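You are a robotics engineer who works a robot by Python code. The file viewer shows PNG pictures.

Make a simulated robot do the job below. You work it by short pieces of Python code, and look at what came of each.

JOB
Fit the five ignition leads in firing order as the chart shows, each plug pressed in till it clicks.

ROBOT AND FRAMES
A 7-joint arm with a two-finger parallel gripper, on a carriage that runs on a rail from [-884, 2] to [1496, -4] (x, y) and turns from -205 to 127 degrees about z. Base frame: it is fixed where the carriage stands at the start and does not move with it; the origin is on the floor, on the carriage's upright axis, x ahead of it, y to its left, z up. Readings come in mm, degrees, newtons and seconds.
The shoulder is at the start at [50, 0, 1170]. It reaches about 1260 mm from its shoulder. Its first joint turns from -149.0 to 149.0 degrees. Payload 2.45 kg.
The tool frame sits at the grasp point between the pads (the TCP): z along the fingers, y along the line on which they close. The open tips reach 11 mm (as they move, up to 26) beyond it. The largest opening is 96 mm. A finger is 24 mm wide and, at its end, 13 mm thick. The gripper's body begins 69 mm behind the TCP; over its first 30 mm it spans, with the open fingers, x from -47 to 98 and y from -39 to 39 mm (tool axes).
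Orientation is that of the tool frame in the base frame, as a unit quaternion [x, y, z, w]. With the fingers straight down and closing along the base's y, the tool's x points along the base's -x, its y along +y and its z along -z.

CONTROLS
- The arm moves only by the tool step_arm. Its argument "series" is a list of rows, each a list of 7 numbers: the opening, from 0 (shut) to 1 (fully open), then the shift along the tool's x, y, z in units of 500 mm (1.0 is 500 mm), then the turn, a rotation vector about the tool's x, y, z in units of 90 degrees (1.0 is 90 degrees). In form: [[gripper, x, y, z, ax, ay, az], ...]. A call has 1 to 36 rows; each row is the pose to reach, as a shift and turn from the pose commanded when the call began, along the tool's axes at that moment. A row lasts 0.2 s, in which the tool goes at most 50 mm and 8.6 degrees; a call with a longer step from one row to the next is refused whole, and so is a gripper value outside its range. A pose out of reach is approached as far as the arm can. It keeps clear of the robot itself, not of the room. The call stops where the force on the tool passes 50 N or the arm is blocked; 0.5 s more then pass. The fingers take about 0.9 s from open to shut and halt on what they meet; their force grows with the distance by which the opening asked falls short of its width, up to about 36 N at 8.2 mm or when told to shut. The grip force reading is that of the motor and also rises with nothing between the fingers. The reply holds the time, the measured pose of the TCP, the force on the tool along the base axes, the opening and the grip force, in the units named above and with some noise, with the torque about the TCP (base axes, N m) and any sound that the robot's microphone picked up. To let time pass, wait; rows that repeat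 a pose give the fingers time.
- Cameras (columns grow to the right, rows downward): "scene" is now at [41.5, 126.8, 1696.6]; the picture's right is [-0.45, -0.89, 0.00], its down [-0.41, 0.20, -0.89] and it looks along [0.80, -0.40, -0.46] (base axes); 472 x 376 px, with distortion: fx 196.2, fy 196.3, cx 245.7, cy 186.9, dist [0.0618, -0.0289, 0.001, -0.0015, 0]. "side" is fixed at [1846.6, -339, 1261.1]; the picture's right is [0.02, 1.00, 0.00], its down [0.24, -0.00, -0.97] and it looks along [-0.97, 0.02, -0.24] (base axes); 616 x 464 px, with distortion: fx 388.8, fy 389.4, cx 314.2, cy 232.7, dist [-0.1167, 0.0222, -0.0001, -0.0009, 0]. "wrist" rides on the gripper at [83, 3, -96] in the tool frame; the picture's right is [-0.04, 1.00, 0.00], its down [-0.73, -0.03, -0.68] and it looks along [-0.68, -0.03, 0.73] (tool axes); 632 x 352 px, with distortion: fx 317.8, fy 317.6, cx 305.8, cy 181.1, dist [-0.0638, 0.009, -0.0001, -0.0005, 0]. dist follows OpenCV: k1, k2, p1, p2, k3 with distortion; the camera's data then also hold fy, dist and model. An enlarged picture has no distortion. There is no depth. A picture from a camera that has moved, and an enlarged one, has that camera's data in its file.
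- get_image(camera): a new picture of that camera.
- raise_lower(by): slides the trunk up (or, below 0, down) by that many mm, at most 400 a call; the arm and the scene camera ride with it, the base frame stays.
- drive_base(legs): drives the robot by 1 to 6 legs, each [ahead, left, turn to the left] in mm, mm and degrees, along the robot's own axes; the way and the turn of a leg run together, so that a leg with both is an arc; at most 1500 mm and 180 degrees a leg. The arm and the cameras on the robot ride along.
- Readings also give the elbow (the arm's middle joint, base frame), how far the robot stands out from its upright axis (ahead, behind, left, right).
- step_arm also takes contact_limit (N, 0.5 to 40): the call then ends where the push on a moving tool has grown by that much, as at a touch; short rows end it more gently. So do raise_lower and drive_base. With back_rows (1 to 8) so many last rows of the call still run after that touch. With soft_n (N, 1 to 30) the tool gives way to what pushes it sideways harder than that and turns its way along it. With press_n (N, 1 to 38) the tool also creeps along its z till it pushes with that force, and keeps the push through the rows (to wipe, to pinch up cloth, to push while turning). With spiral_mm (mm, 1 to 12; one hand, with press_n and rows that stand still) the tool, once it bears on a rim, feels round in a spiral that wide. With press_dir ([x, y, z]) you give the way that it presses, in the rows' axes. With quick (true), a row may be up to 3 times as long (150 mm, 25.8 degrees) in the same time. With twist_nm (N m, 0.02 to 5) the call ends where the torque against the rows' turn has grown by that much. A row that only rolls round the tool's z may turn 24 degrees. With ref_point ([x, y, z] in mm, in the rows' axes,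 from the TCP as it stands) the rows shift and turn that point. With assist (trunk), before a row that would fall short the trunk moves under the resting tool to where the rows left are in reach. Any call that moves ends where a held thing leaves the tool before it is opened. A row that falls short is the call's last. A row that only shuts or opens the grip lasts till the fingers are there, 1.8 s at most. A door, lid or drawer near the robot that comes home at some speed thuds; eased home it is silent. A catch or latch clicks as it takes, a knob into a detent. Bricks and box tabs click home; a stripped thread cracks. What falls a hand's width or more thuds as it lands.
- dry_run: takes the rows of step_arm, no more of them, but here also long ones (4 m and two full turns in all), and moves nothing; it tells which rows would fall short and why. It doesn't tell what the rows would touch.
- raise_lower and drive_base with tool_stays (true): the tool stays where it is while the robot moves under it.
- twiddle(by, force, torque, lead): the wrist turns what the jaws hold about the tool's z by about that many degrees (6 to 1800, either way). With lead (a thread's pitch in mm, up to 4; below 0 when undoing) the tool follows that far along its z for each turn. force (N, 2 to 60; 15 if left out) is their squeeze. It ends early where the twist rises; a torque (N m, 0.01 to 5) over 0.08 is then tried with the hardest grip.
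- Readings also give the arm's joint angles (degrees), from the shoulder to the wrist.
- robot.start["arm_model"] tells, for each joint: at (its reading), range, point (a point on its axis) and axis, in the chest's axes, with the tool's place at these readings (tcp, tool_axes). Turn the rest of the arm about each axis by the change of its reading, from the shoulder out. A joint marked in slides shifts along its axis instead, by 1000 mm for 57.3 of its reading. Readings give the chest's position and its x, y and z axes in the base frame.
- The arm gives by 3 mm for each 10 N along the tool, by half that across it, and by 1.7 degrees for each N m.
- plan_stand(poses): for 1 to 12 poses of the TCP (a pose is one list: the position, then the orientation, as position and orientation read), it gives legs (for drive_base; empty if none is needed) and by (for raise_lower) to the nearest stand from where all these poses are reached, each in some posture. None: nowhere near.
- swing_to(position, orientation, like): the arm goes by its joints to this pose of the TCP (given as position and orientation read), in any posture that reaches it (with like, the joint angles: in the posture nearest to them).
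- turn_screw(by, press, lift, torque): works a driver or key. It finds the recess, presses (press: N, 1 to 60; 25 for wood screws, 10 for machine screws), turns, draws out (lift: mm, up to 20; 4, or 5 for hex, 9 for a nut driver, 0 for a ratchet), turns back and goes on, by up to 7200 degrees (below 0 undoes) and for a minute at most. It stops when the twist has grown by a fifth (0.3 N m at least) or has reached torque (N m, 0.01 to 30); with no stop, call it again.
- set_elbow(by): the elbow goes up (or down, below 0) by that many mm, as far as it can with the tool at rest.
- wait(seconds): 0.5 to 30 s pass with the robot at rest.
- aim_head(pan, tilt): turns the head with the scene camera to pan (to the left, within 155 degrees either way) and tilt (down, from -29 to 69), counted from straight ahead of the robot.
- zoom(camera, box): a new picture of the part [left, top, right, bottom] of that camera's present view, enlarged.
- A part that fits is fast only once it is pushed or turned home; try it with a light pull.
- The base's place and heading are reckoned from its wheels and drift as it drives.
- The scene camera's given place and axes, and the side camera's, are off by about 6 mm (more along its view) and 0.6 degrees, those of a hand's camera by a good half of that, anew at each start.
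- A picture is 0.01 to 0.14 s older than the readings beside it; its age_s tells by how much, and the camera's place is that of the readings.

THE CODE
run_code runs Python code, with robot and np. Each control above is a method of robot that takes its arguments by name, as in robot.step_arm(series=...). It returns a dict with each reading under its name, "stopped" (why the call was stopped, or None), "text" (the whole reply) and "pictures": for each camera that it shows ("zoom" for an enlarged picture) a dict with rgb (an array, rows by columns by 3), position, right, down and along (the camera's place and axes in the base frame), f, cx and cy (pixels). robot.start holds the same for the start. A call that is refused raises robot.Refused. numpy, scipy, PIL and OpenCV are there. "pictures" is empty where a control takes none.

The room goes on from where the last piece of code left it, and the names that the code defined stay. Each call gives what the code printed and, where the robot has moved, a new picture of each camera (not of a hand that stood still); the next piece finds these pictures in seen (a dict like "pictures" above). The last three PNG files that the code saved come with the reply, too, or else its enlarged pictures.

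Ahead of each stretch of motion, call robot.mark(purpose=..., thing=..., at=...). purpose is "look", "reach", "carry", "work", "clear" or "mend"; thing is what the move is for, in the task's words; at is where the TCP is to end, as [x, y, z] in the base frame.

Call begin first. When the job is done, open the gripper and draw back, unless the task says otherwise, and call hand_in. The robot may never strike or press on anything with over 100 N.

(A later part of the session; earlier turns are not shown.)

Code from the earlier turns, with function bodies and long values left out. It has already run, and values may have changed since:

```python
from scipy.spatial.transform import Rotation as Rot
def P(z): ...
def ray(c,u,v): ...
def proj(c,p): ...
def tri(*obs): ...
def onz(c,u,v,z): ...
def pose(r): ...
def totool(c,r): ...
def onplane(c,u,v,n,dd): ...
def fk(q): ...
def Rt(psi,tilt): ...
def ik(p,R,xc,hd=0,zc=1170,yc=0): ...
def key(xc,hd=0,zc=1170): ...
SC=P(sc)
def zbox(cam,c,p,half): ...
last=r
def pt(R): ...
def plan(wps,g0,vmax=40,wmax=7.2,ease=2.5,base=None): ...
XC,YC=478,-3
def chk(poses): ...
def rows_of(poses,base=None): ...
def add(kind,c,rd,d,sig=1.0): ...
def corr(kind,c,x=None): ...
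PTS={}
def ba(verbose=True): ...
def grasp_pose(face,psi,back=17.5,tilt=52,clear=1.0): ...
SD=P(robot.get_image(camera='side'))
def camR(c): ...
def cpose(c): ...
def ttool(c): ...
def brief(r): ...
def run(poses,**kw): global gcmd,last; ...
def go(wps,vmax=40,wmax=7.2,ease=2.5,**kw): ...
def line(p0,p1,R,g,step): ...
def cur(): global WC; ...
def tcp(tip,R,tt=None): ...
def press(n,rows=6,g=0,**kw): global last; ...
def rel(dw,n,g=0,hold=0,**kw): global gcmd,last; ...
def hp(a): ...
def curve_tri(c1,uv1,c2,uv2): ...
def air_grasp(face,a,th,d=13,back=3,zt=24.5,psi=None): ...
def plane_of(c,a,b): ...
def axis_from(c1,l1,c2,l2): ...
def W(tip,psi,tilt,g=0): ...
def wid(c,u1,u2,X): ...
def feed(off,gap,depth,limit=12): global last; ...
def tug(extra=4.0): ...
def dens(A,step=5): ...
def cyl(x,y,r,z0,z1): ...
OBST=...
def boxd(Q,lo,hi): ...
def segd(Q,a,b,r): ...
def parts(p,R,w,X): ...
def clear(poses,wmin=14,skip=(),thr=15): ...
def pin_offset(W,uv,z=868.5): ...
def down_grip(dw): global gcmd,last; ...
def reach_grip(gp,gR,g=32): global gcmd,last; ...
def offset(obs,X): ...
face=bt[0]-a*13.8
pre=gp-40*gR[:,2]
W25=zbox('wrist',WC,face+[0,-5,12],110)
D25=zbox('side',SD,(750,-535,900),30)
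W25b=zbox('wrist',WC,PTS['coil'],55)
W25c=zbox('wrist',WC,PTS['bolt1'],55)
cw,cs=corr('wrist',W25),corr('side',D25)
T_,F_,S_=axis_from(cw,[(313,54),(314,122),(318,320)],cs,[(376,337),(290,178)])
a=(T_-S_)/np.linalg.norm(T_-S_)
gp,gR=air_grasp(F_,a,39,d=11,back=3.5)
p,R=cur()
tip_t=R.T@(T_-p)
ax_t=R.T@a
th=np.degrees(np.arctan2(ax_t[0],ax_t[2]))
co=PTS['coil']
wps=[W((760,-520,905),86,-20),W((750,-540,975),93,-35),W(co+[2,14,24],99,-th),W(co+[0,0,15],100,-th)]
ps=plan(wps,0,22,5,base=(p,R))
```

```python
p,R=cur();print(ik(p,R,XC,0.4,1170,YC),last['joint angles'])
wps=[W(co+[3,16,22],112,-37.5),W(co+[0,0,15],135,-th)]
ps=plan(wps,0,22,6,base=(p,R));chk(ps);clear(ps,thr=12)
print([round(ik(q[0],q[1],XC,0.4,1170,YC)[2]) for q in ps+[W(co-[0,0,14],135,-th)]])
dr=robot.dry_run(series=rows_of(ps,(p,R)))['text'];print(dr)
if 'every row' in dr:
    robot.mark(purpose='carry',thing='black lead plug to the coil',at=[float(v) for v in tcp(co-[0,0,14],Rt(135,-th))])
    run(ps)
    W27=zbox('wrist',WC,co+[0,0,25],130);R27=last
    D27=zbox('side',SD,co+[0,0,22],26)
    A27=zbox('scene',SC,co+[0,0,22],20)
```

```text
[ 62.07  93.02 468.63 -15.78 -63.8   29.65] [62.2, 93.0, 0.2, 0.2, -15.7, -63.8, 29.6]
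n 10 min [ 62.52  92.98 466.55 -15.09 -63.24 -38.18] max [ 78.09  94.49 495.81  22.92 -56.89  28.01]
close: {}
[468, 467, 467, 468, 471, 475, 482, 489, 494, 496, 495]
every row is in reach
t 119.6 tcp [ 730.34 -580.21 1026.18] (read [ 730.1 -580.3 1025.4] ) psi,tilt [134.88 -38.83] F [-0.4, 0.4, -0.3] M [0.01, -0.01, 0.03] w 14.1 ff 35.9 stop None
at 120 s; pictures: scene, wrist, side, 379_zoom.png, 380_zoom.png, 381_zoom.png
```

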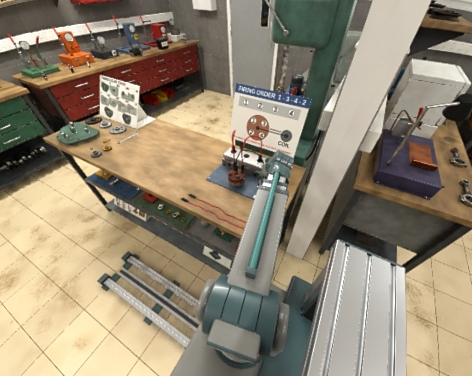

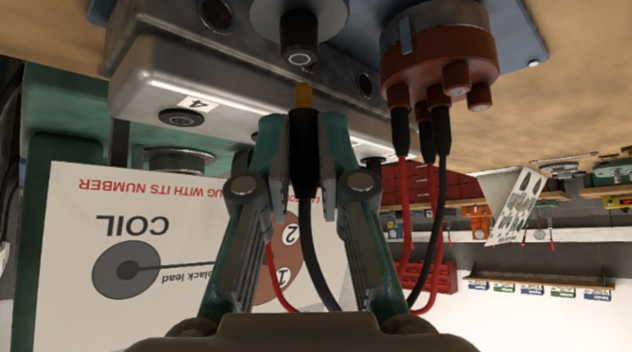

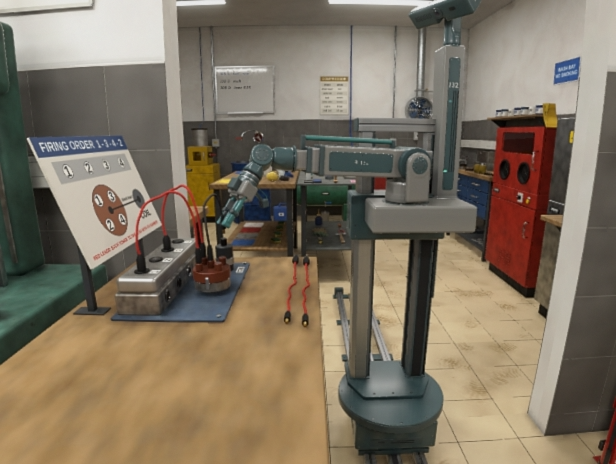

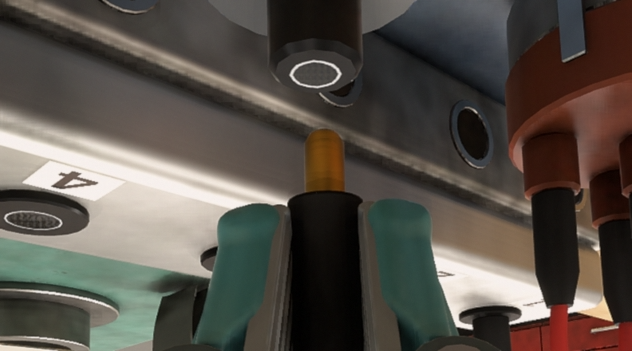

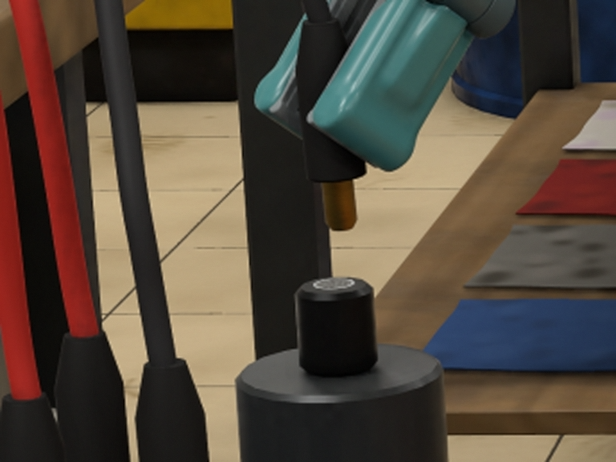

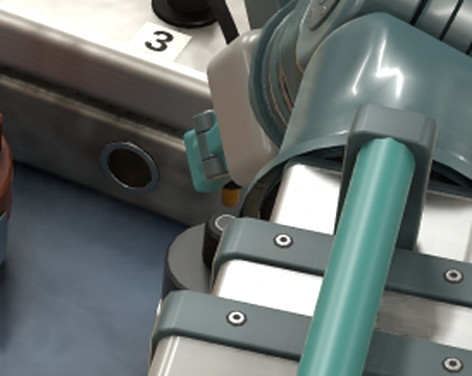

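```python
cw,cs,ca=corr('wrist',W27),corr('side',D27),corr('scene',A27)
off=offset([(cw,(315,74),(324,131),(1,3)),(cs,(333,284),(342,228),(1,2)),(ca,(226,223),(230,202),(1.5,3))],co)
T_,F_,S_=axis_from(corr('wrist',WC),[(303.5,84),(304,110),(305.5,198)],cs,[(342,228),(321,21)])
a=(T_-S_)/np.linalg.norm(T_-S_);print(T_,S_,a,np.degrees(a[:2]))
```

```text
offset [-0.85  3.03 14.37] res [-0.69  0.61  0.31  0.14 -1.79  0.53] sd [0.27 0.21 0.4 ]
[ 739.78 -588.67  983.61] [ 740.92 -590.52 1037.53] [-0.02  0.03 -1.  ] [-1.21  1.96]
at 120 s; pictures: none, as the robot has not moved
```

```python
def feed(off,gap,depth,limit=12,axis=None):
    global last
    p,R=cur();o=np.array([-off[0],-off[1],0]);R2_=R
    if axis is not None:
        v=np.cross(axis,[0,0,-1.]);R2_=Rot.from_rotvec(v).as_matrix()@R
        o=o+(R-R2_)@tip_t
    pA=p+o+[0,0,-gap+3];pB=p+o+[0,0,-gap-4];pC=p+o+[0,0,-gap-depth]
    ps=plan([(p+o+[0,0,-(gap-3)*0.6],R2_,0),(pA,R2_,0)],0,vmax=4.5,wmax=1.5,ease=1,base=(p,R))+line(pA,pB,R2_,0,1.8)+line(pB,pC,R2_,0,3)
    last=robot.step_arm(series=rows_of(ps,(p,R)),contact_limit=limit);brief(last)
    p2,R3=cur();dep=(p+R@tip_t)[2]-(p2+R3@tip_t)[2]-gap;print('moved',p2-p,'depth',dep);return dep
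add('wrist',W27,R27,dict(coil=(315,74),p4=(32,219)),1.5)
p0=cur()[0]
robot.mark(purpose='work',thing='press black plug into the coil',at=[float(v) for v in p0+[1,-3,-28]])
dep=feed((-0.7,2.9),14.5,9,limit=8,axis=a)
if dep>3.5: press(23,rows=7)
print('total',cur()[0]-p0)
Dz=zbox('side',SD,co+[0,0,22],26);Wz=zbox('wrist',WC,co+[0,0,12],90)
```

```text
t 122.1 tcp [ 729.43 -581.3  1002.51] (read [ 729.1 -581.1 1002.7] ) psi,tilt [134.85 -41.49] F [1.3, -0.7, 4.2] M [-0.07, -0.05, 0.04] w 14.1 ff 36.8 stop None
moved [ -0.91  -1.09 -23.67] depth 8.529248051493596
t 123.7 tcp [ 729.84 -581.94  996.28] (read [ 729.7 -581.4  996.6] ) psi,tilt [134.67 -42.23] F [0.5, -2.3, 20.9] M [-0.17, -0.17, 0.0] w 14.1 ff 35.8 stop None
    mean force: [-0.04, -1.64, 11.66]
    heard: snap
moved [ 0.41 -0.63 -6.23]
total [ -0.5   -1.73 -29.91]
at 124 s; pictures: scene, wrist, side, 393_zoom.png, 394_zoom.png
```

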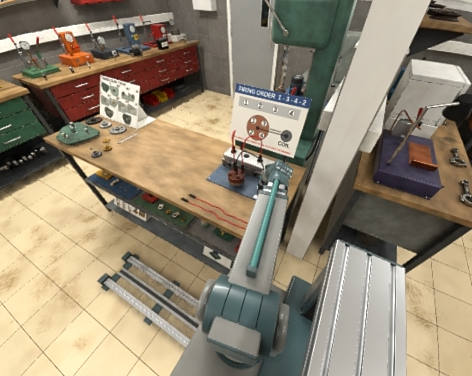

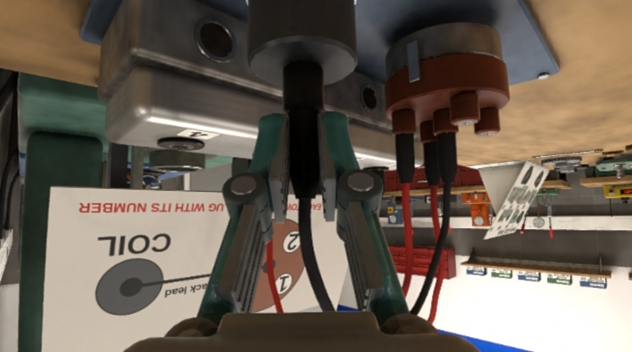

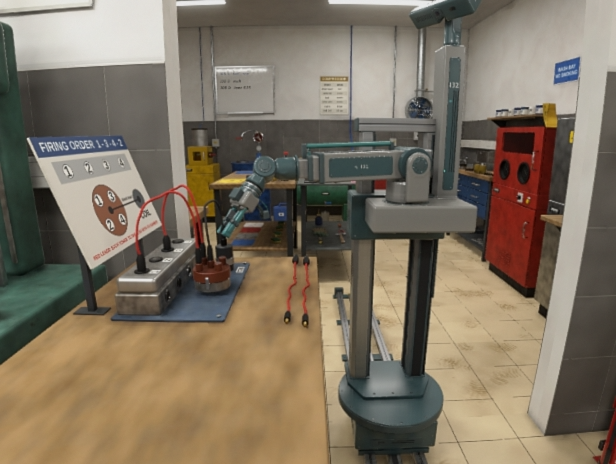

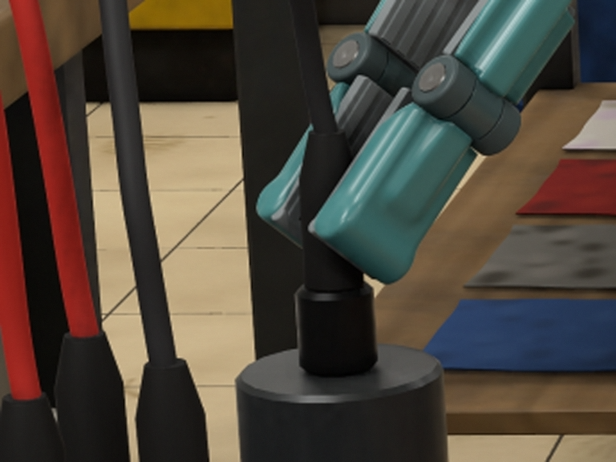

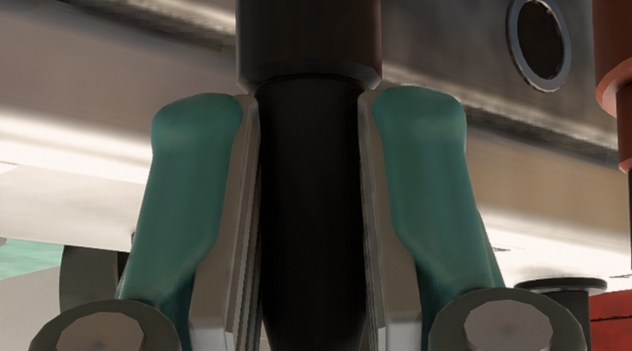

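```python
robot.mark(purpose='work',thing='light pull on the plug in the coil',at=[730,-582,997])
rel([0,0,10.8],5)
A28=zbox('scene',SC,(830,-600,1040),40)
D28=zbox('side',SD,(820,-600,1040),50)
A28b=zbox('scene',SC,(1040,-380,870),30)
```

```text
t 125.0 tcp [ 729.23 -582.29  996.26] (read [ 729.1 -582.5  996.6] ) psi,tilt [134.83 -41.02] F [-0.4, 0.0, -6.9] M [0.11, 0.08, -0.01] w 14.1 ff 35.4 stop None
moved [-0.61 -0.35 -0.01]
at 125 s; pictures: scene, wrist, side, 400_zoom.png, 401_zoom.png, 402_zoom.png
```

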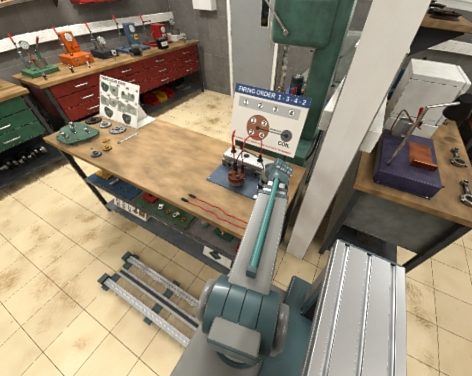

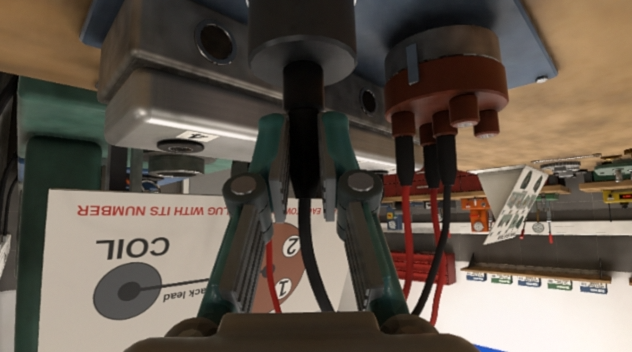

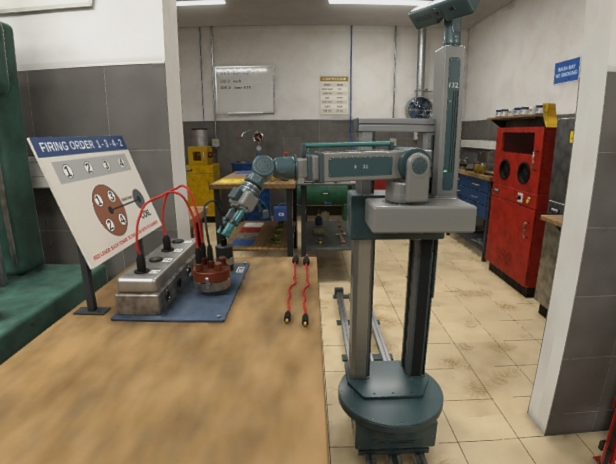

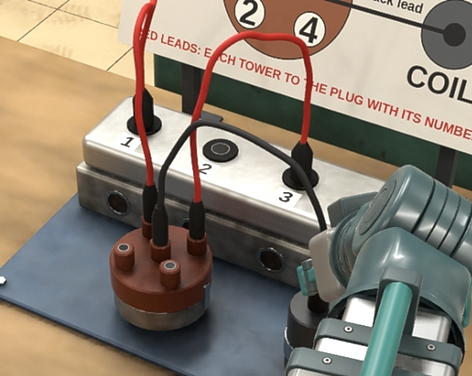

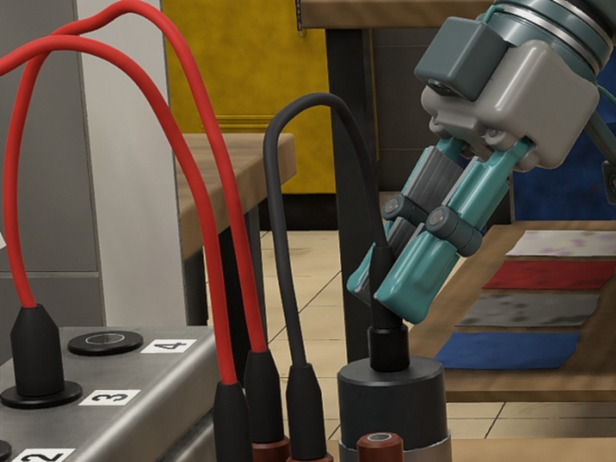

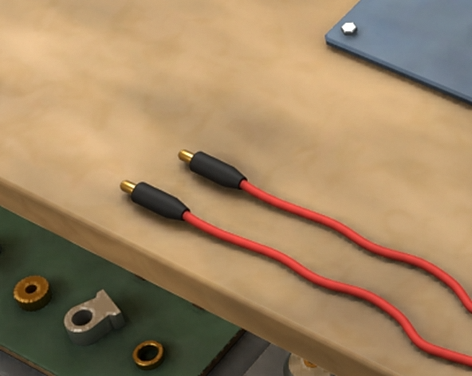

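```python
curve_tri(corr('scene',A28),[(160,205),(163,175),(175,145),(195,125),(225,127),(260,142),(295,165),(318,205)],corr('side',D28),[(300,365),(287,290),(277,220),(270,150),(280,120),(300,103),(325,99),(345,115),(362,150),(375,205),(382,245)])
c=corr('scene',A28b)
for uv in[(180,154),(245,184),(122,185),(187,215)]:print(onz(c,*uv,868.5))
print(PTS['r3t'],PTS['r4t'])
OBST['archk']=(dens([[900,-592,953],[900,-592,995],[895,-594,1035],[882,-596,1066],[860,-597,1087],[830,-597,1092],[795,-596,1090],[762,-594,1075],[744,-592,1045],[739,-592,1008],[739,-592,968]]),3.5)
p,R=cur()
gp=np.array([PTS['r3t'][0]-42.3,PTS['r3t'][1],885.9]);gR=Rt(0,52)
wps=[(p+[-14,18,16],Rt(133,-35),28),((745,-520,1025),Rt(112,-12),28),((850,-470,1010),Rt(70,15),28),((985,-405,965),Rt(18,42),26),(gp+[-3,0,35],Rt(1,51),26),(gp+[0,0,12],gR,26)]
ps=plan(wps,26,36,7,base=(p,R));chk(ps);clear(ps+[(gp,gR,26)])
print([round(ik(q[0],q[1],XC,0.4,1170,YC)[2]) for q in ps])
```

```text
(160, 205) [array([ 898.88, -593.61,  994.36])]
(163, 175) [array([ 896.95, -597.18, 1026.6 ]), array([ 876.04, -562.92, 1058.23])]
(175, 145) [array([ 887.07, -601.99, 1059.35]), array([ 868.9 , -571.15, 1085.88])]
(195, 125) [array([ 869.81, -606.07, 1083.39]), array([ 858.6 , -586.17, 1099.87])]
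(225, 127) [array([ 839.21, -601.54, 1094.97])]
(260, 142) [array([ 815.55, -619.51, 1076.94]), array([ 807.41, -602.4 , 1090.98])]
(295, 165) [array([ 787.03, -629.95, 1056.77]), array([ 774.46, -600.73, 1081.37])]
(318, 205) [array([ 765.  , -634.86, 1018.5 ]), array([ 749.45, -595.8 , 1053.48])]
[1083.49 -387.54  868.5 ]
[1027.82 -387.6   868.5 ]
[1099.01 -347.03  868.5 ]
[1044.1  -347.77  868.5 ]
[1083.17 -387.76  868.55] [1098.5  -347.53  868.48]
n 27 min [  48.78   74.93  482.38   -1.12 -104.13  -39.91] max [ 78.46  97.44 606.72  52.11 -48.28 107.7 ]
close: {('coil', 'pad'): (10.9, 0), ('archk', 'pad'): (9.7, 0), ('table', 'pad'): (4.9, 27)}
[487, 482, 484, 490, 500, 512, 525, 538, 553, 566, 579, 590, 599, 604, 607, 606, 602, 596, 588, 577, 566, 554, 543, 534, 529, 532, 534]
at 125 s; pictures: none, as the robot has not moved
```

```python
OBST['archk']=(dens([[900,-592,953],[899,-593,995],[897,-597,1027],[887,-602,1059],[870,-606,1083],[839,-602,1095],[807,-602,1091],[774,-601,1081],[749,-596,1053],[740,-592,1008],[739,-592,968]]),3.5)
robot.mark(purpose='clear',thing='black plug in the coil',at=[715,-564,1012])
rel([0,0,-2.4],1,g=26)
p,R=cur();wps[0]=(p+[-14,18,16],Rt(133,-35),28)
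robot.mark(purpose='reach',thing='distributor plug of red lead 4',at=[float(v) for v in gp])
go(wps,vmax=36,wmax=7)
W29=zbox('wrist',WC,(1060,-388,868),110)
print(proj(corr('wrist',W29),PTS['r3t']))
```

```text
t 125.8 tcp [ 729.72 -581.17  997.09] (read [ 729.8 -581.1  996.7] ) psi,tilt [134.94 -41.31] F [-0.2, -0.1, 0.7] M [0.02, -0.02, 0.01] w 25.7 ff 0.1 stop None
moved [0.5  1.12 0.83]
n 27 min [  48.78   74.93  481.44   -1.11 -104.13  -40.13] max [ 78.4   97.43 606.71  52.11 -48.28 107.71]
t 131.7 tcp [1041.47 -388.45  896.02] (read [1041.1 -389.4  895.9] ) psi,tilt [ 0.11 51.69] F [-0.3, 0.5, 0.0] M [-0.02, -0.02, -0.01] w 25.7 ff 0.1 stop None
[308.1   55.69]
at 132 s; pictures: scene, wrist, side, 414_zoom.png
```

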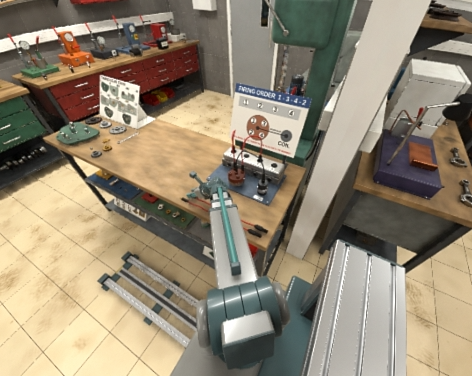

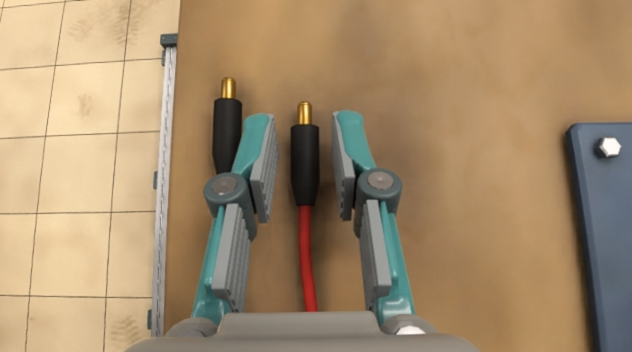

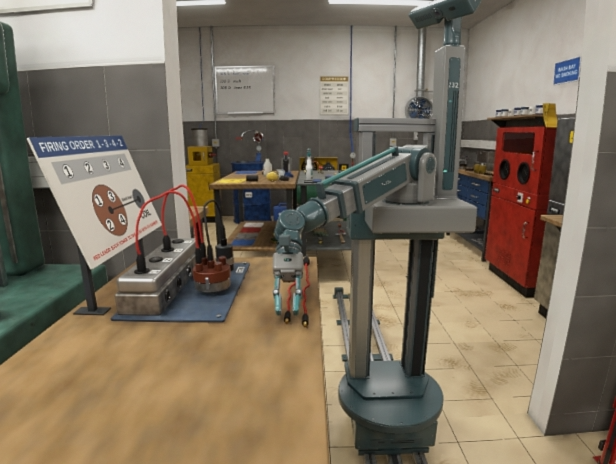

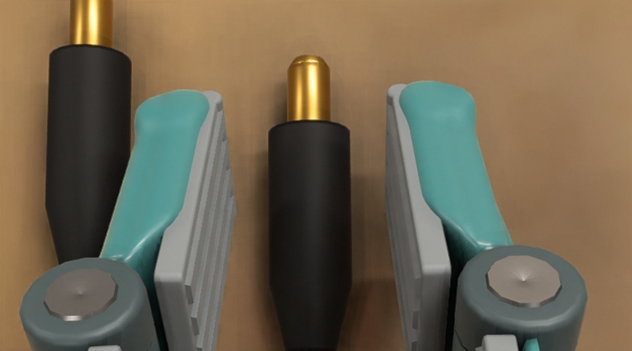

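```python
d,p,R=pin_offset(W29,(309,56));print(d)
down_grip(np.array([d[0]-42.4,d[1]+0.2,-9.8]))
W30=zbox('wrist',WC,(1060,-388,868),110)
```

```text
[ 41.24  -0.34 -27.52]
t 133.3 tcp [1041.02 -388.59  887.27] (read [1040.2 -389.8  887.5] ) psi,tilt [ 0.09 51.77] F [0.0, 0.0, 0.0] M [0.02, 0.01, 0.0] w 13.7 ff 36.0 stop None
    mean force: [0.02, -0.07, -0.13]
at 133 s; pictures: scene, wrist, side, 420_zoom.png
```

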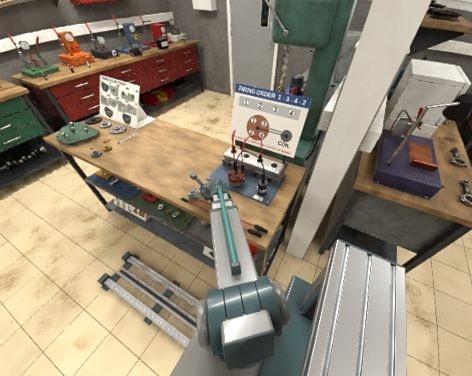

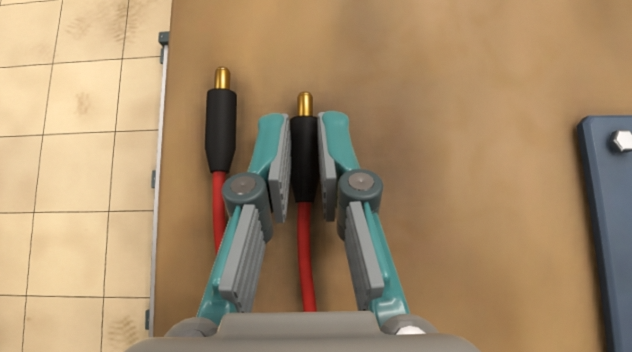

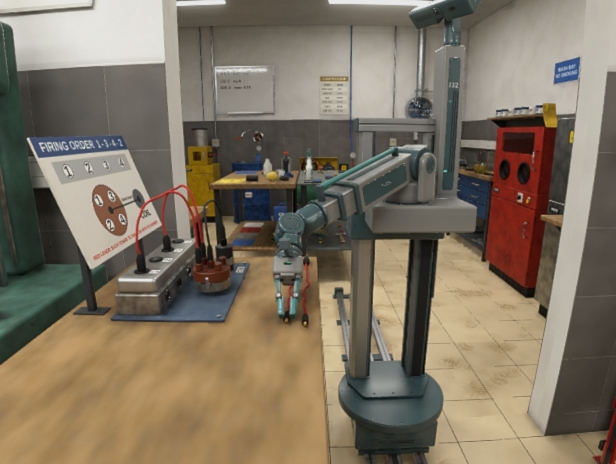

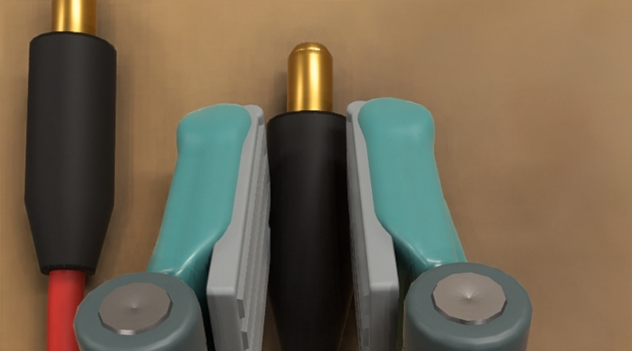

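```python
d,p,R=pin_offset(W30,(310,43));tip_t=R.T@d;print(tip_t);tip_t[1]=0.7
t4=PTS['t4'];tip0=p+R@tip_t
wps=[W(tip0+[-8,-3,40],3,46),W((985,-445,968),40,8),W((895,-520,990),82,-30),W(t4+[1,12,26],92,-38),W(t4+[0,0,15],92,-38)]
robot.mark(purpose='carry',thing='distributor plug of red lead 4 to tower 4',at=[float(v) for v in tcp(t4-[0,0,14],Rt(92,-38))])
ps=plan(wps,0,30,6.5,base=(p,R));chk(ps);clear(ps+[W(t4-[0,0,14],92,-38)],thr=12)
dr=robot.dry_run(series=rows_of(ps,(p,R)))['text'];print(dr)
if 'every row' in dr:
    run(ps)
    W31=zbox('wrist',WC,t4+[0,0,25],130);R31=last
    D31=zbox('side',SD,t4+[0,0,22],28)
    D31b=zbox('side',SD,(850,-520,980),110)
```

```text
[11.64  0.9  45.1 ]
n 24 min [ 45.56  74.78 526.11 -25.48 -95.88  43.67] max [ 50.87  96.54 635.94  51.19 -48.75 113.61]
close: {('table', 'pad'): (10.3, 0), ('towers', 'pad'): (4.9, 24)}
every row is in reach
t 138.7 tcp [ 872.09 -548.75 1010.84] (read [ 871.7 -548.6 1010.7] ) psi,tilt [ 92.   -38.01] F [-0.1, 0.3, -0.4] M [0.05, -0.01, 0.0] w 13.7 ff 36.1 stop None
at 139 s; pictures: scene, wrist, side, 427_zoom.png, 428_zoom.png, 429_zoom.png
```

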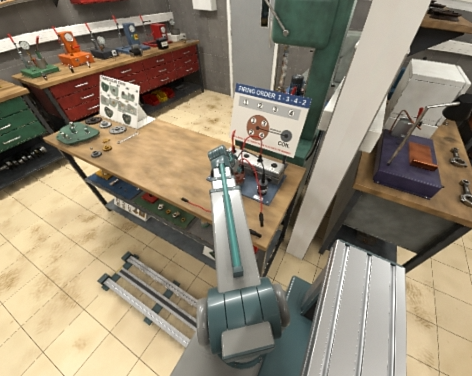

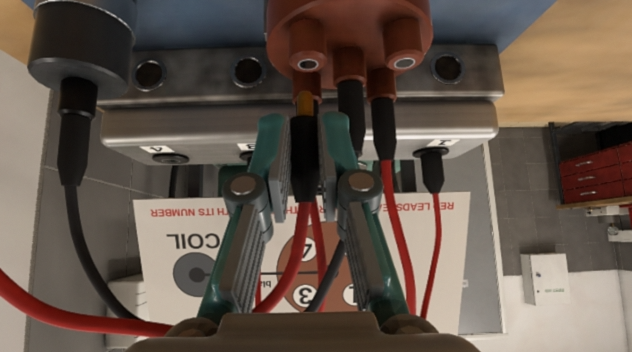

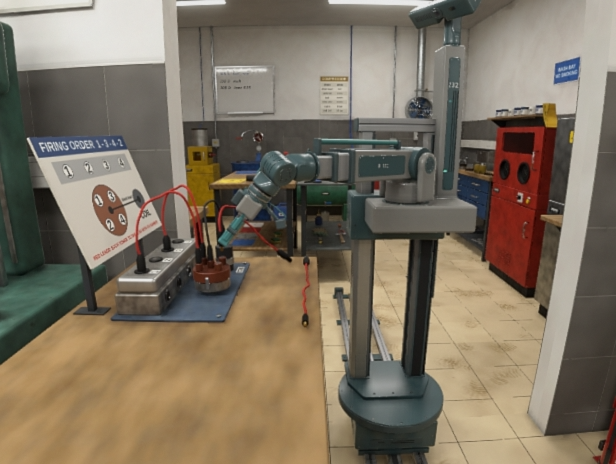

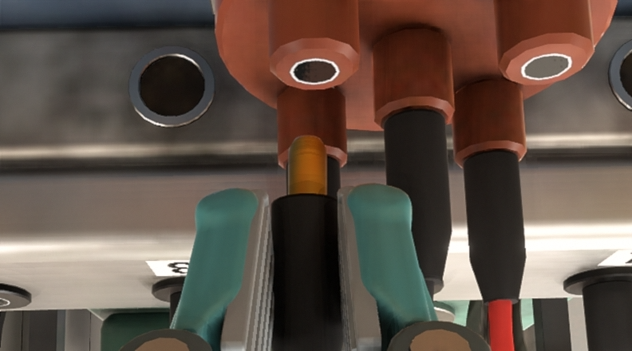

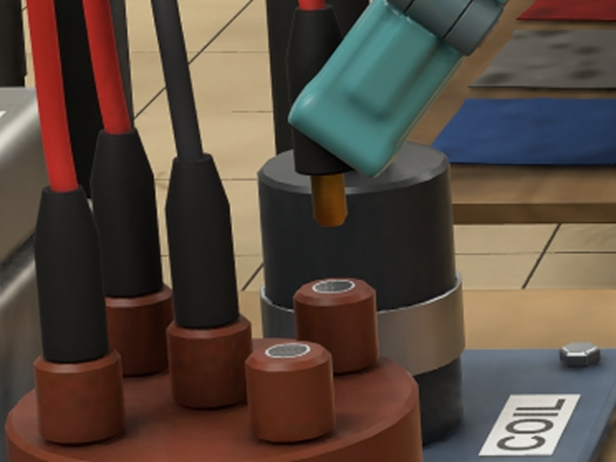

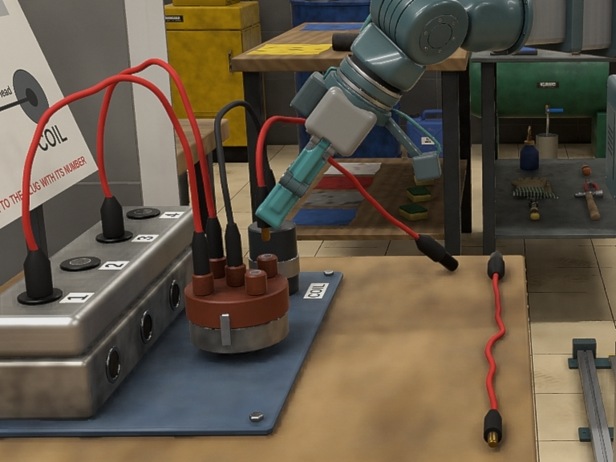

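```python
cw,cs=corr('wrist',W31),corr('side',D31)
off=offset([(cw,(314,71),(307,138),(1,3)),(cs,(333,286),(331,224),(1,2))],t4)
T_,F_,S_=axis_from(corr('wrist',WC),[(305,93),(305,115),(305.5,202)],cs,[(331,224),(313,8)])
a=(T_-S_)/np.linalg.norm(T_-S_);print(T_,S_,np.degrees(a[:2]))
p0=cur()[0]
robot.mark(purpose='work',thing='press distributor plug of lead 4 into tower 4',at=[float(v) for v in p0+[1,0,-30]])
if np.abs(off[:2]).max()<3.5 and np.abs(np.degrees(a[:2])).max()<3:
    dep=feed(off[:2],off[2],9,limit=8,axis=a)
    if dep>3.5: press(23,rows=7)
print('total',cur()[0]-p0)
Dz=zbox('side',SD,t4+[0,0,22],28);Wz=zbox('wrist',WC,t4+[0,0,12],90)
```

```text
offset [-1.87  0.03 15.16] res [-0.01  0.16  0.03  0.11] sd [0.21 0.25 0.41]
[ 874.12 -567.42  968.98] [ 872.96 -568.74 1022.66] [1.24 1.4 ]
t 141.2 tcp [ 874.26 -547.12  986.85] (read [ 873.5 -547.3  986.3] ) psi,tilt [ 91.86 -39.51] F [-1.8, -1.4, 2.9] M [-0.13, 0.11, -0.12] w 13.7 ff 35.4 stop None
moved [  2.17   1.63 -23.99] depth 8.341771476213136
t 142.7 tcp [ 874.54 -546.36  980.41] (read [ 875.5 -545.6  980.4] ) psi,tilt [ 91.78 -40.28] F [-1.8, -1.3, 20.9] M [-0.32, 0.1, -0.04] w 13.7 ff 35.4 stop None
    mean force: [-2.44, -1.42, 11.2]
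    heard: snap
moved [ 0.27  0.76 -6.44]
total [  2.45   2.39 -30.44]
at 143 s; pictures: scene, wrist, side, 441_zoom.png, 442_zoom.png
```

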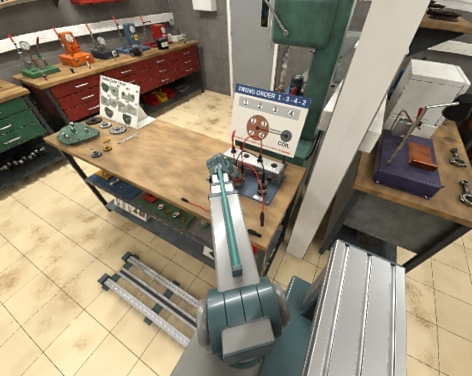

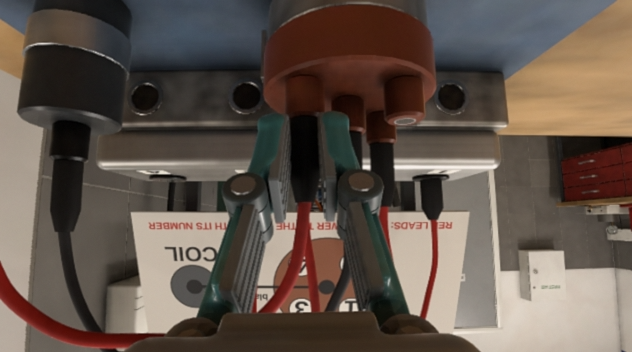

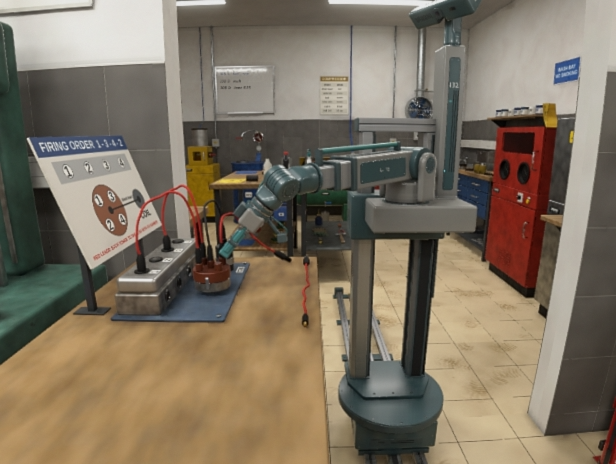

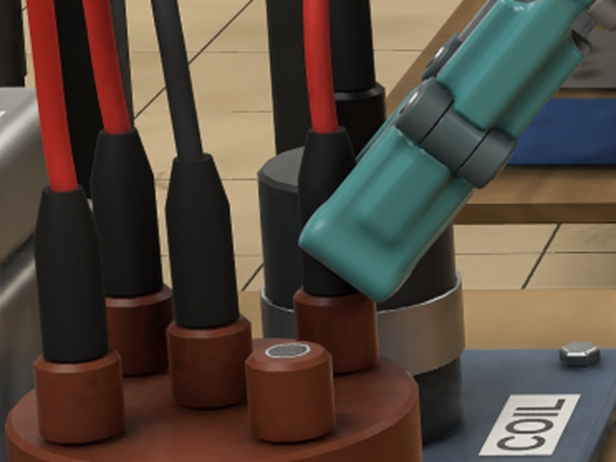

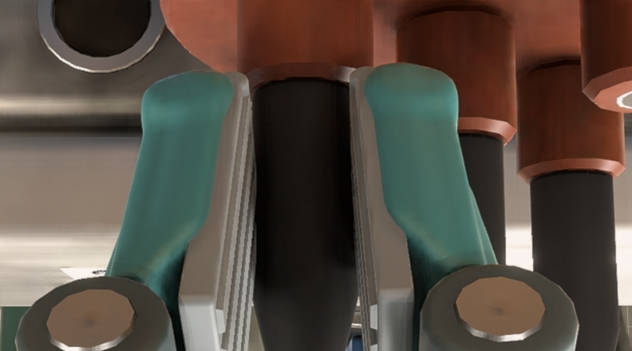

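```python
robot.mark(purpose='work',thing='light pull on the plug in tower 4',at=[874,-547,981])
rel([0,0,10.3],5)
A32=zbox('scene',SC,(690,-420,885),28)
D32=zbox('side',SD,(690,-420,885),34)
A32b=zbox('scene',SC,(780,-520,980),55)
```

```text
t 143.9 tcp [ 873.97 -547.03  979.81] (read [ 873.6 -546.8  979.5] ) psi,tilt [ 91.83 -39.07] F [-2.9, 0.7, -4.2] M [0.07, 0.13, -0.05] w 13.7 ff 35.4 stop None
moved [-0.56 -0.67 -0.6 ]
at 144 s; pictures: scene, wrist, side, 448_zoom.png, 449_zoom.png, 450_zoom.png
```

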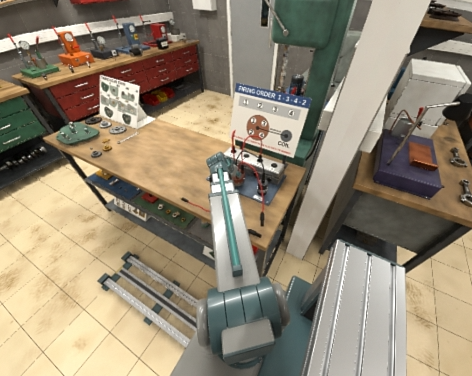

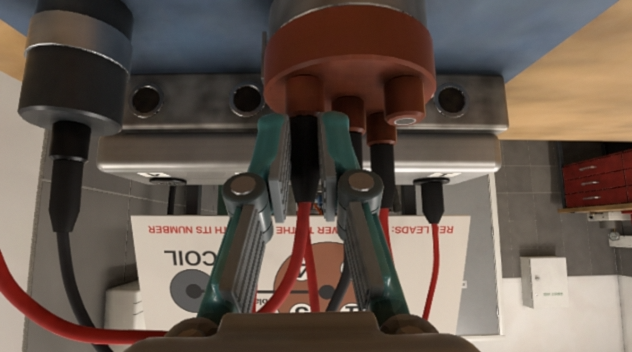

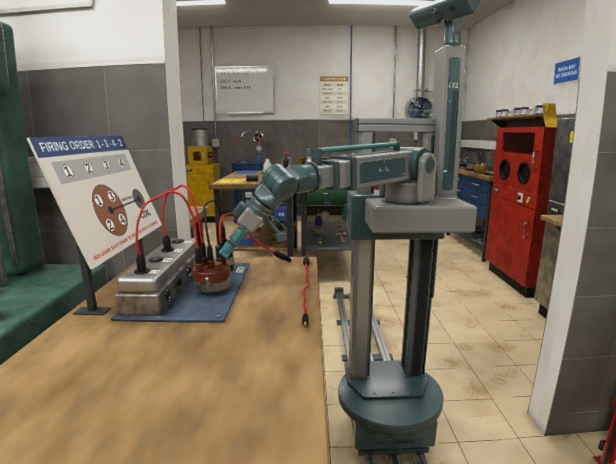

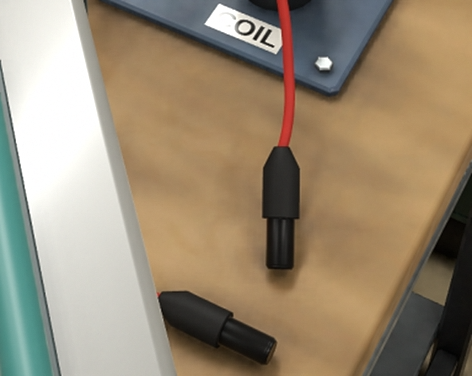

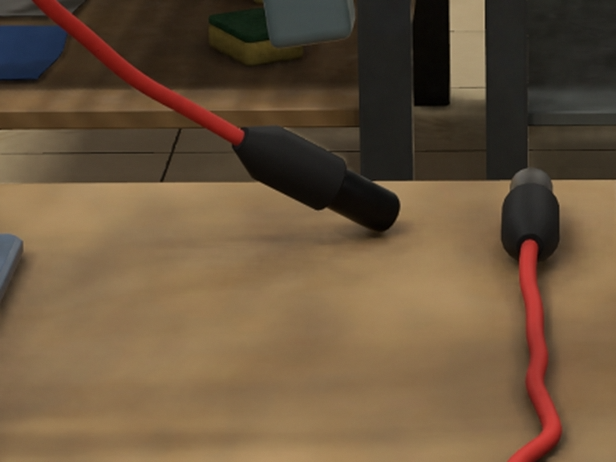

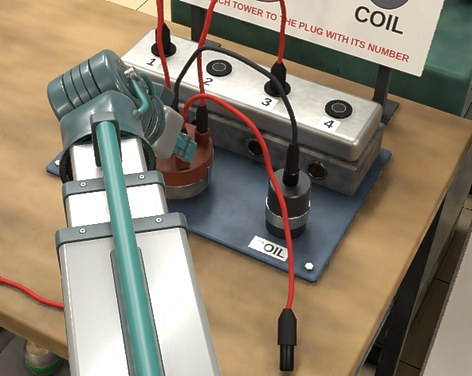

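```python
ca,cd=corr('scene',A32),corr('side',D32)
bt=tri((ca,280,263),(cd,388,213));bf=tri((ca,281,213),(cd,333,183));br=tri((ca,283,148),(cd,240,138))
print(bt,bf,br,hp(bt[0]-br[0]),np.linalg.norm(bt[0]-br[0]))
a=bt[0]-br[0];a/=np.linalg.norm(a);face=br[0]+a*41.5+[-1.3,-0.5,-0.7]
gp,gR=air_grasp(face,a,39,d=13,back=3.5);print(gp,pt(gR))
curve_tri(corr('scene',A32b),[(188,105),(205,93),(235,103),(258,135),(275,185),(288,240),(291,285)],corr('side',seen['side']),[(221,245),(220,225),(222,215),(230,214),(240,222),(250,233),(262,245),(274,253)])
OBST['free']=(dens([[875,-567,953],[875,-567,995],[868,-567,1030],[850,-566,1055],[817,-562,1060],[774,-550,1040],[736,-528,996],[704,-495,950],br[0]]),3.5)
p,R=cur()
pre=gp-42*gR[:,2]
wps=[(p-34*R[:,2]+[0,6,0],R,30),((820,-470,1010),Rt(100,-10),40),((720,-432,980),Rt(112,14),40),(pre,gR,40)]
ps=plan(wps,26,32,6.5,base=(p,R));chk(ps);clear(ps+[(gp,gR,34)])
print([round(ik(q[0],q[1],XC,0.4,1170,YC)[2]) for q in ps])
```

```text
(array([ 647.65, -399.34,  868.14]), array([1.15, 1.15])) (array([ 657.86, -418.95,  883.37]), array([1.91, 1.91])) (array([ 671.07, -448.77,  903.26]), array([0.17, 0.17])) (np.float64(115.34860569554021), np.float64(32.71264679209358)) 65.00098256464649
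[ 662.92 -434.81  905.78] (np.float64(115.34860569554021), np.float64(18.287353207906413))
(188, 105) [array([ 866.64, -569.86, 1029.03]), array([ 848.85, -539.65, 1057.8 ])]
(205, 93) [array([ 843.79, -569.27, 1055.82]), array([ 841.7 , -565.58, 1059.35])]
(235, 103) [array([ 809.27, -576.9 , 1049.69]), array([ 807.8 , -574.  , 1052.44])]
(258, 135) [array([ 783.99, -589.32, 1003.24]), array([ 767.54, -552.91, 1038.55])]
(275, 185) [array([ 732.02, -527.99,  999.51])]
(288, 240) [array([ 699.27, -499.64,  953.47])]
(291, 285) [array([ 678.87, -470.19,  918.57])]
n 15 min [  48.06   87.99  503.75  -28.37 -106.86   -7.07] max [ 71.85  96.   533.53   1.1  -59.73  46.59]
close: {('towers', 'pad'): (12.5, 0), ('free', 'pad'): (9.3, 0), ('free', 'box'): (11.1, 15)}
[532, 522, 506, 504, 507, 512, 518, 521, 522, 523, 523, 524, 528, 532, 534]
at 144 s; pictures: none, as the robot has not moved
```

```python
robot.mark(purpose='clear',thing='distributor plug of lead 4',at=[873,-520,1007])
rel([-0.4,0.2,-1.5],1,g=26)
p,R=cur();wps[0]=(p-34*R[:,2]+[0,6,0],R,30)
robot.mark(purpose='reach',thing='spark-plug boot of lead 4',at=[float(v) for v in gp])
go(wps,vmax=32,wmax=6.5)
W33=zbox('wrist',WC,face,120);R33=last
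D33=zbox('side',SD,(690,-420,885),34)
```

```text
t 145.0 tcp [ 875.33 -547.04  981.49] (read [ 875.6 -547.4  981.1] ) psi,tilt [ 91.77 -39.31] F [-0.3, -0.2, 0.3] M [0.01, 0.01, 0.0] w 26.1 ff 0.1 stop None
moved [ 1.36 -0.01  1.67]
n 15 min [  47.96   87.99  503.57  -28.48 -106.86   -7.07] max [ 71.85  96.   533.53   1.11 -59.62  46.88]
t 148.3 tcp [ 668.33 -447.06  944.4 ] (read [ 668.5 -447.5  944.9] ) psi,tilt [115.33  18.46] F [0.3, -0.4, -0.9] M [0.0, 0.0, -0.01] w 39.9 ff 0.0 stop None
at 148 s; pictures: scene, wrist, side, 462_zoom.png, 463_zoom.png
```

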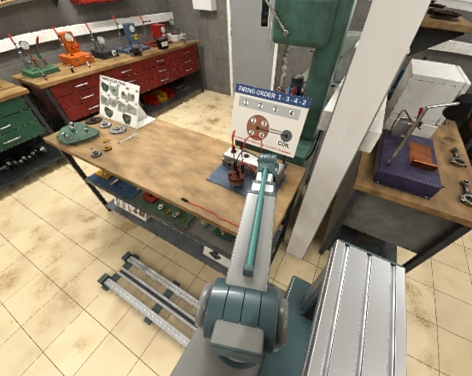

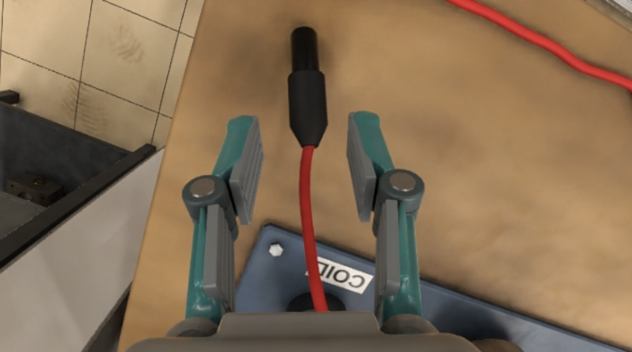

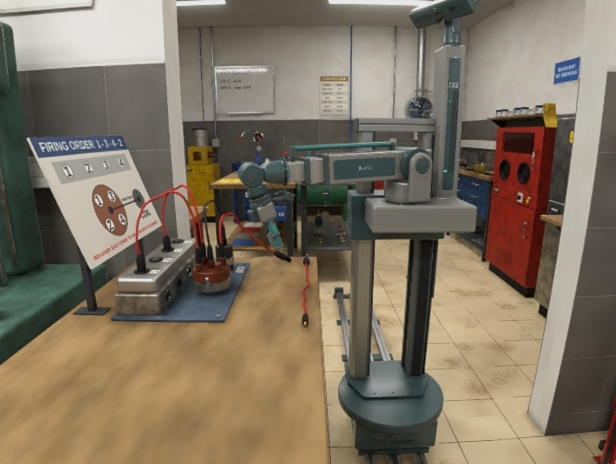

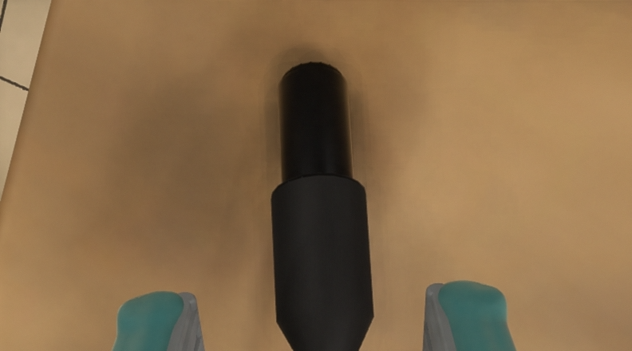

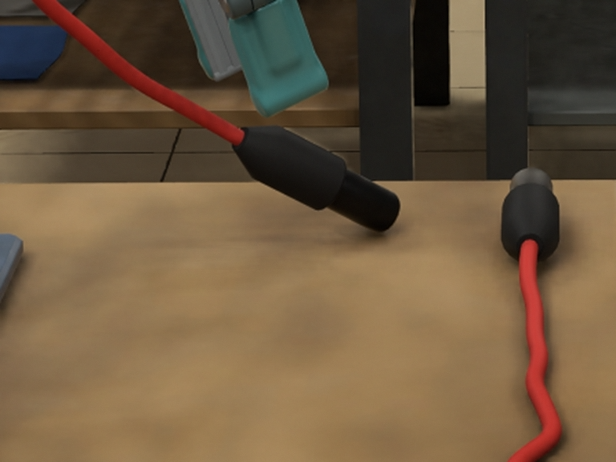

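```python
cw,cs=corr('wrist',W33),corr('side',D33)
T_,F_,S_=axis_from(cw,[(312.5,80),(318.5,193),(325,318)],cs,[(388,213),(240,138)])
print(T_,F_,S_,hp(T_-S_),np.linalg.norm(T_-F_),np.linalg.norm(F_-S_),wid(cw,(271,194),(366,192),F_))
a=(T_-S_)/np.linalg.norm(T_-S_)
gp,gR=air_grasp(F_,a,39,d=13,back=3.5);print(gp,pt(gR))
reach_grip(gp,gR)
W34=zbox('wrist',WC,F_,120)
D34=zbox('side',SD,(690,-420,885),34)
del OBST['free']
p,R=cur();tip_t=R.T@(T_-p);ax_t=R.T@a;print(tip_t,ax_t);tip_t[1]=0.3
th=np.degrees(np.arctan2(ax_t[0],ax_t[2]));print(th)
ba(False);p4=PTS['p4'];print(p4)
def held(poses,root,rear_len=67):
    X=np.concatenate([OBST[k][0] for k in OBST if k.startswith('arch') or k in('coil',)])
    out=[]
    for p_,R_,g in poses:
        t=p_+R_@tip_t;r_=t-R_@ax_t*rear_len
        out.append((round(segd(X,t,r_,10).min()-3.5),round(np.linalg.norm(r_-root)),round(ik(p_,R_,XC,0.4,1170,YC)[2])))
    print('boot clearance, span, L:',out)
wps=[W((657,-415,910),117,12),W((705,-490,1030),128,-8),W((738,-590,1092),140,-24),W((738,-690,1060),150,-36),W(p4+[-1,4,45],152,-th),W(p4+[-0.8,0.5,14],152,-th)]
ps=plan(wps,0,28,6,base=(p,R));chk(ps);clear(ps+[W(p4-[0,0,27],152,-th)],wmin=20);held(ps,np.array([875,-567,994]))
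print(robot.dry_run(series=rows_of(ps,(p,R)))['text'])
```

```text
[ 646.25 -398.5   867.09] [ 656.51 -418.67  881.72] [ 667.3  -439.93  897.14] (np.float64(116.94075187089462), np.float64(32.88810466706855)) 26.952468975583397 28.38501126375129 20.70354579181349
[ 665.05 -435.47  907.43] (np.float64(116.94075187089462), np.float64(18.111895332931446))
close: {}
t 150.3 tcp [ 665.15 -434.93  907.48] (read [ 664.6 -434.9  908. ] ) psi,tilt [116.86  17.83] F [-0.8, 0.9, 0.7] M [-0.02, 0.0, 0.01] w 21.1 ff 35.7 stop None
    mean force: [-0.13, 0.01, 0.1]
[26.7  -0.35 51.02] [ 0.63 -0.    0.77]
39.28177389555956
wrist [ 0.61  0.86 -2.66  0.27 -0.02 -0.01] +- [0.41 0.6  0.46 0.12 0.09 0.08]
side [ 0.23 -0.6  -5.98 -0.42 -0.14  0.11] +- [2.07 1.7  2.22 0.09 0.12 0.11]
scene [-3.   -0.   11.11 -0.03  0.36 -0.5 ] +- [4.11 3.72 2.49 0.2  0.21 0.12]
scene0 [ 1.68  1.71  9.61  0.14  0.17 -0.37] +- [4.87 5.06 4.27 0.2  0.2  0.22]
pad [ 11.51   8.45 -35.17] cost 41.17224013154911
[ 737.17 -731.13  961.73]
n 21 min [  70.52   84.46  510.46   -2.49 -101.54  -60.33] max [ 83.75 108.16 663.66  33.41 -71.04  -8.18]
close: {('head', 'pad'): (6.6, 21)}
boot clearance, span, L: [(118, 249, 521), (113, 239, 517), (105, 225, 513), (98, 212, 511), (98, 200, 510), (98, 191, 512), (89, 185, 516), (79, 182, 521), (71, 183, 530), (62, 188, 541), (46, 195, 555), (30, 203, 571), (20, 209, 587), (30, 214, 602), (52, 219, 618), (76, 225, 635), (76, 228, 649), (76, 228, 659), (75, 225, 663), (75, 221, 664), (75, 220, 664)]
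every row is in reach
at 150 s; pictures: scene, wrist, side, 468_zoom.png, 469_zoom.png
```

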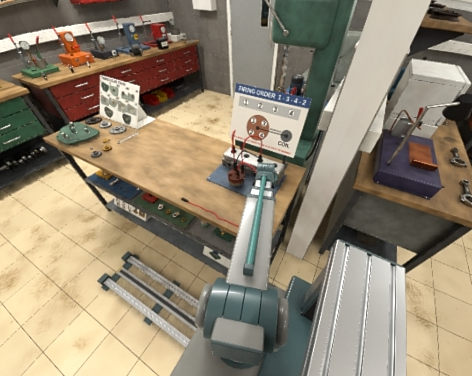

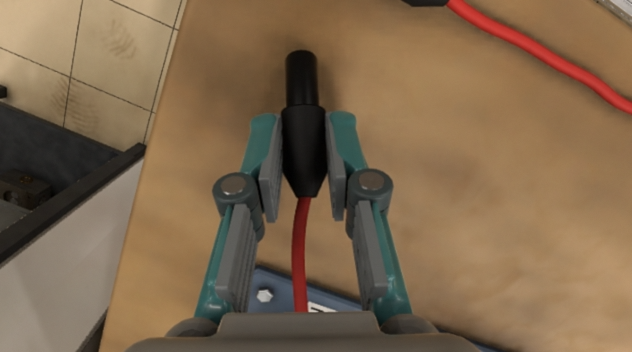

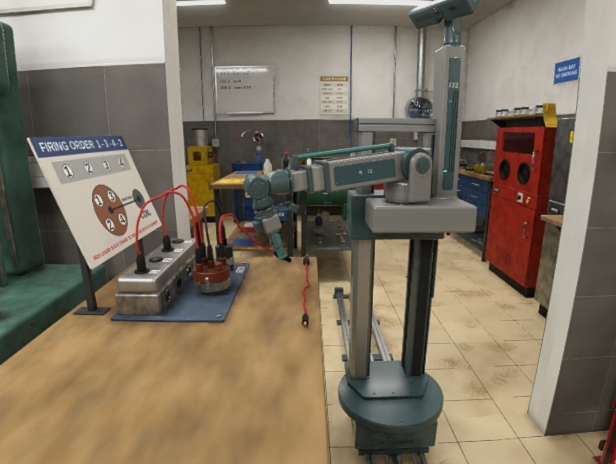

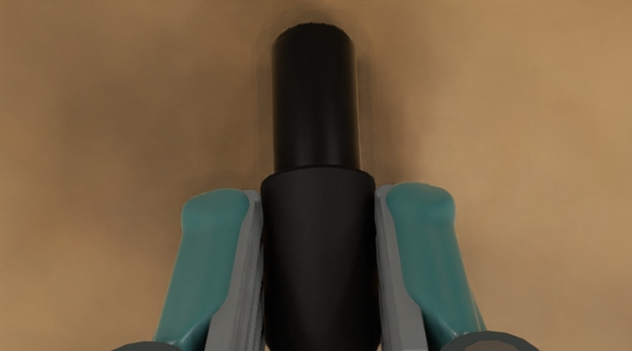

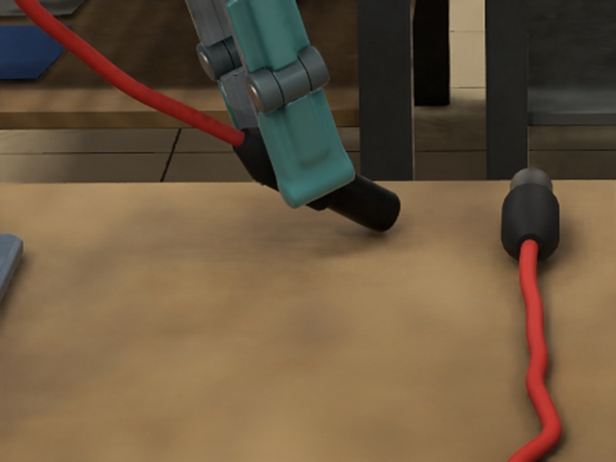

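```python
robot.mark(purpose='carry',thing='spark-plug boot of lead 4 to plug 4',at=[float(v) for v in tcp(p4-[0,0,27],Rt(152,-th))])
ps=plan(wps,0,24,6,base=(p,R))
run(ps)
W35=zbox('wrist',WC,p4+[0,0,18],110);R35=last
D35=zbox('side',SD,p4+[0,0,30],34)
D35b=zbox('side',SD,(830,-640,1050),80)
```

```text
t 155.6 tcp [ 725.97 -727.23 1031.53] (read [ 725.2 -726.1 1032.3] ) psi,tilt [152.12 -39.31] F [0.4, 0.3, -1.4] M [-0.02, 0.04, 0.0] w 21.1 ff 36.1 stop None
at 156 s; pictures: scene, wrist, side, 476_zoom.png, 477_zoom.png, 478_zoom.png
```

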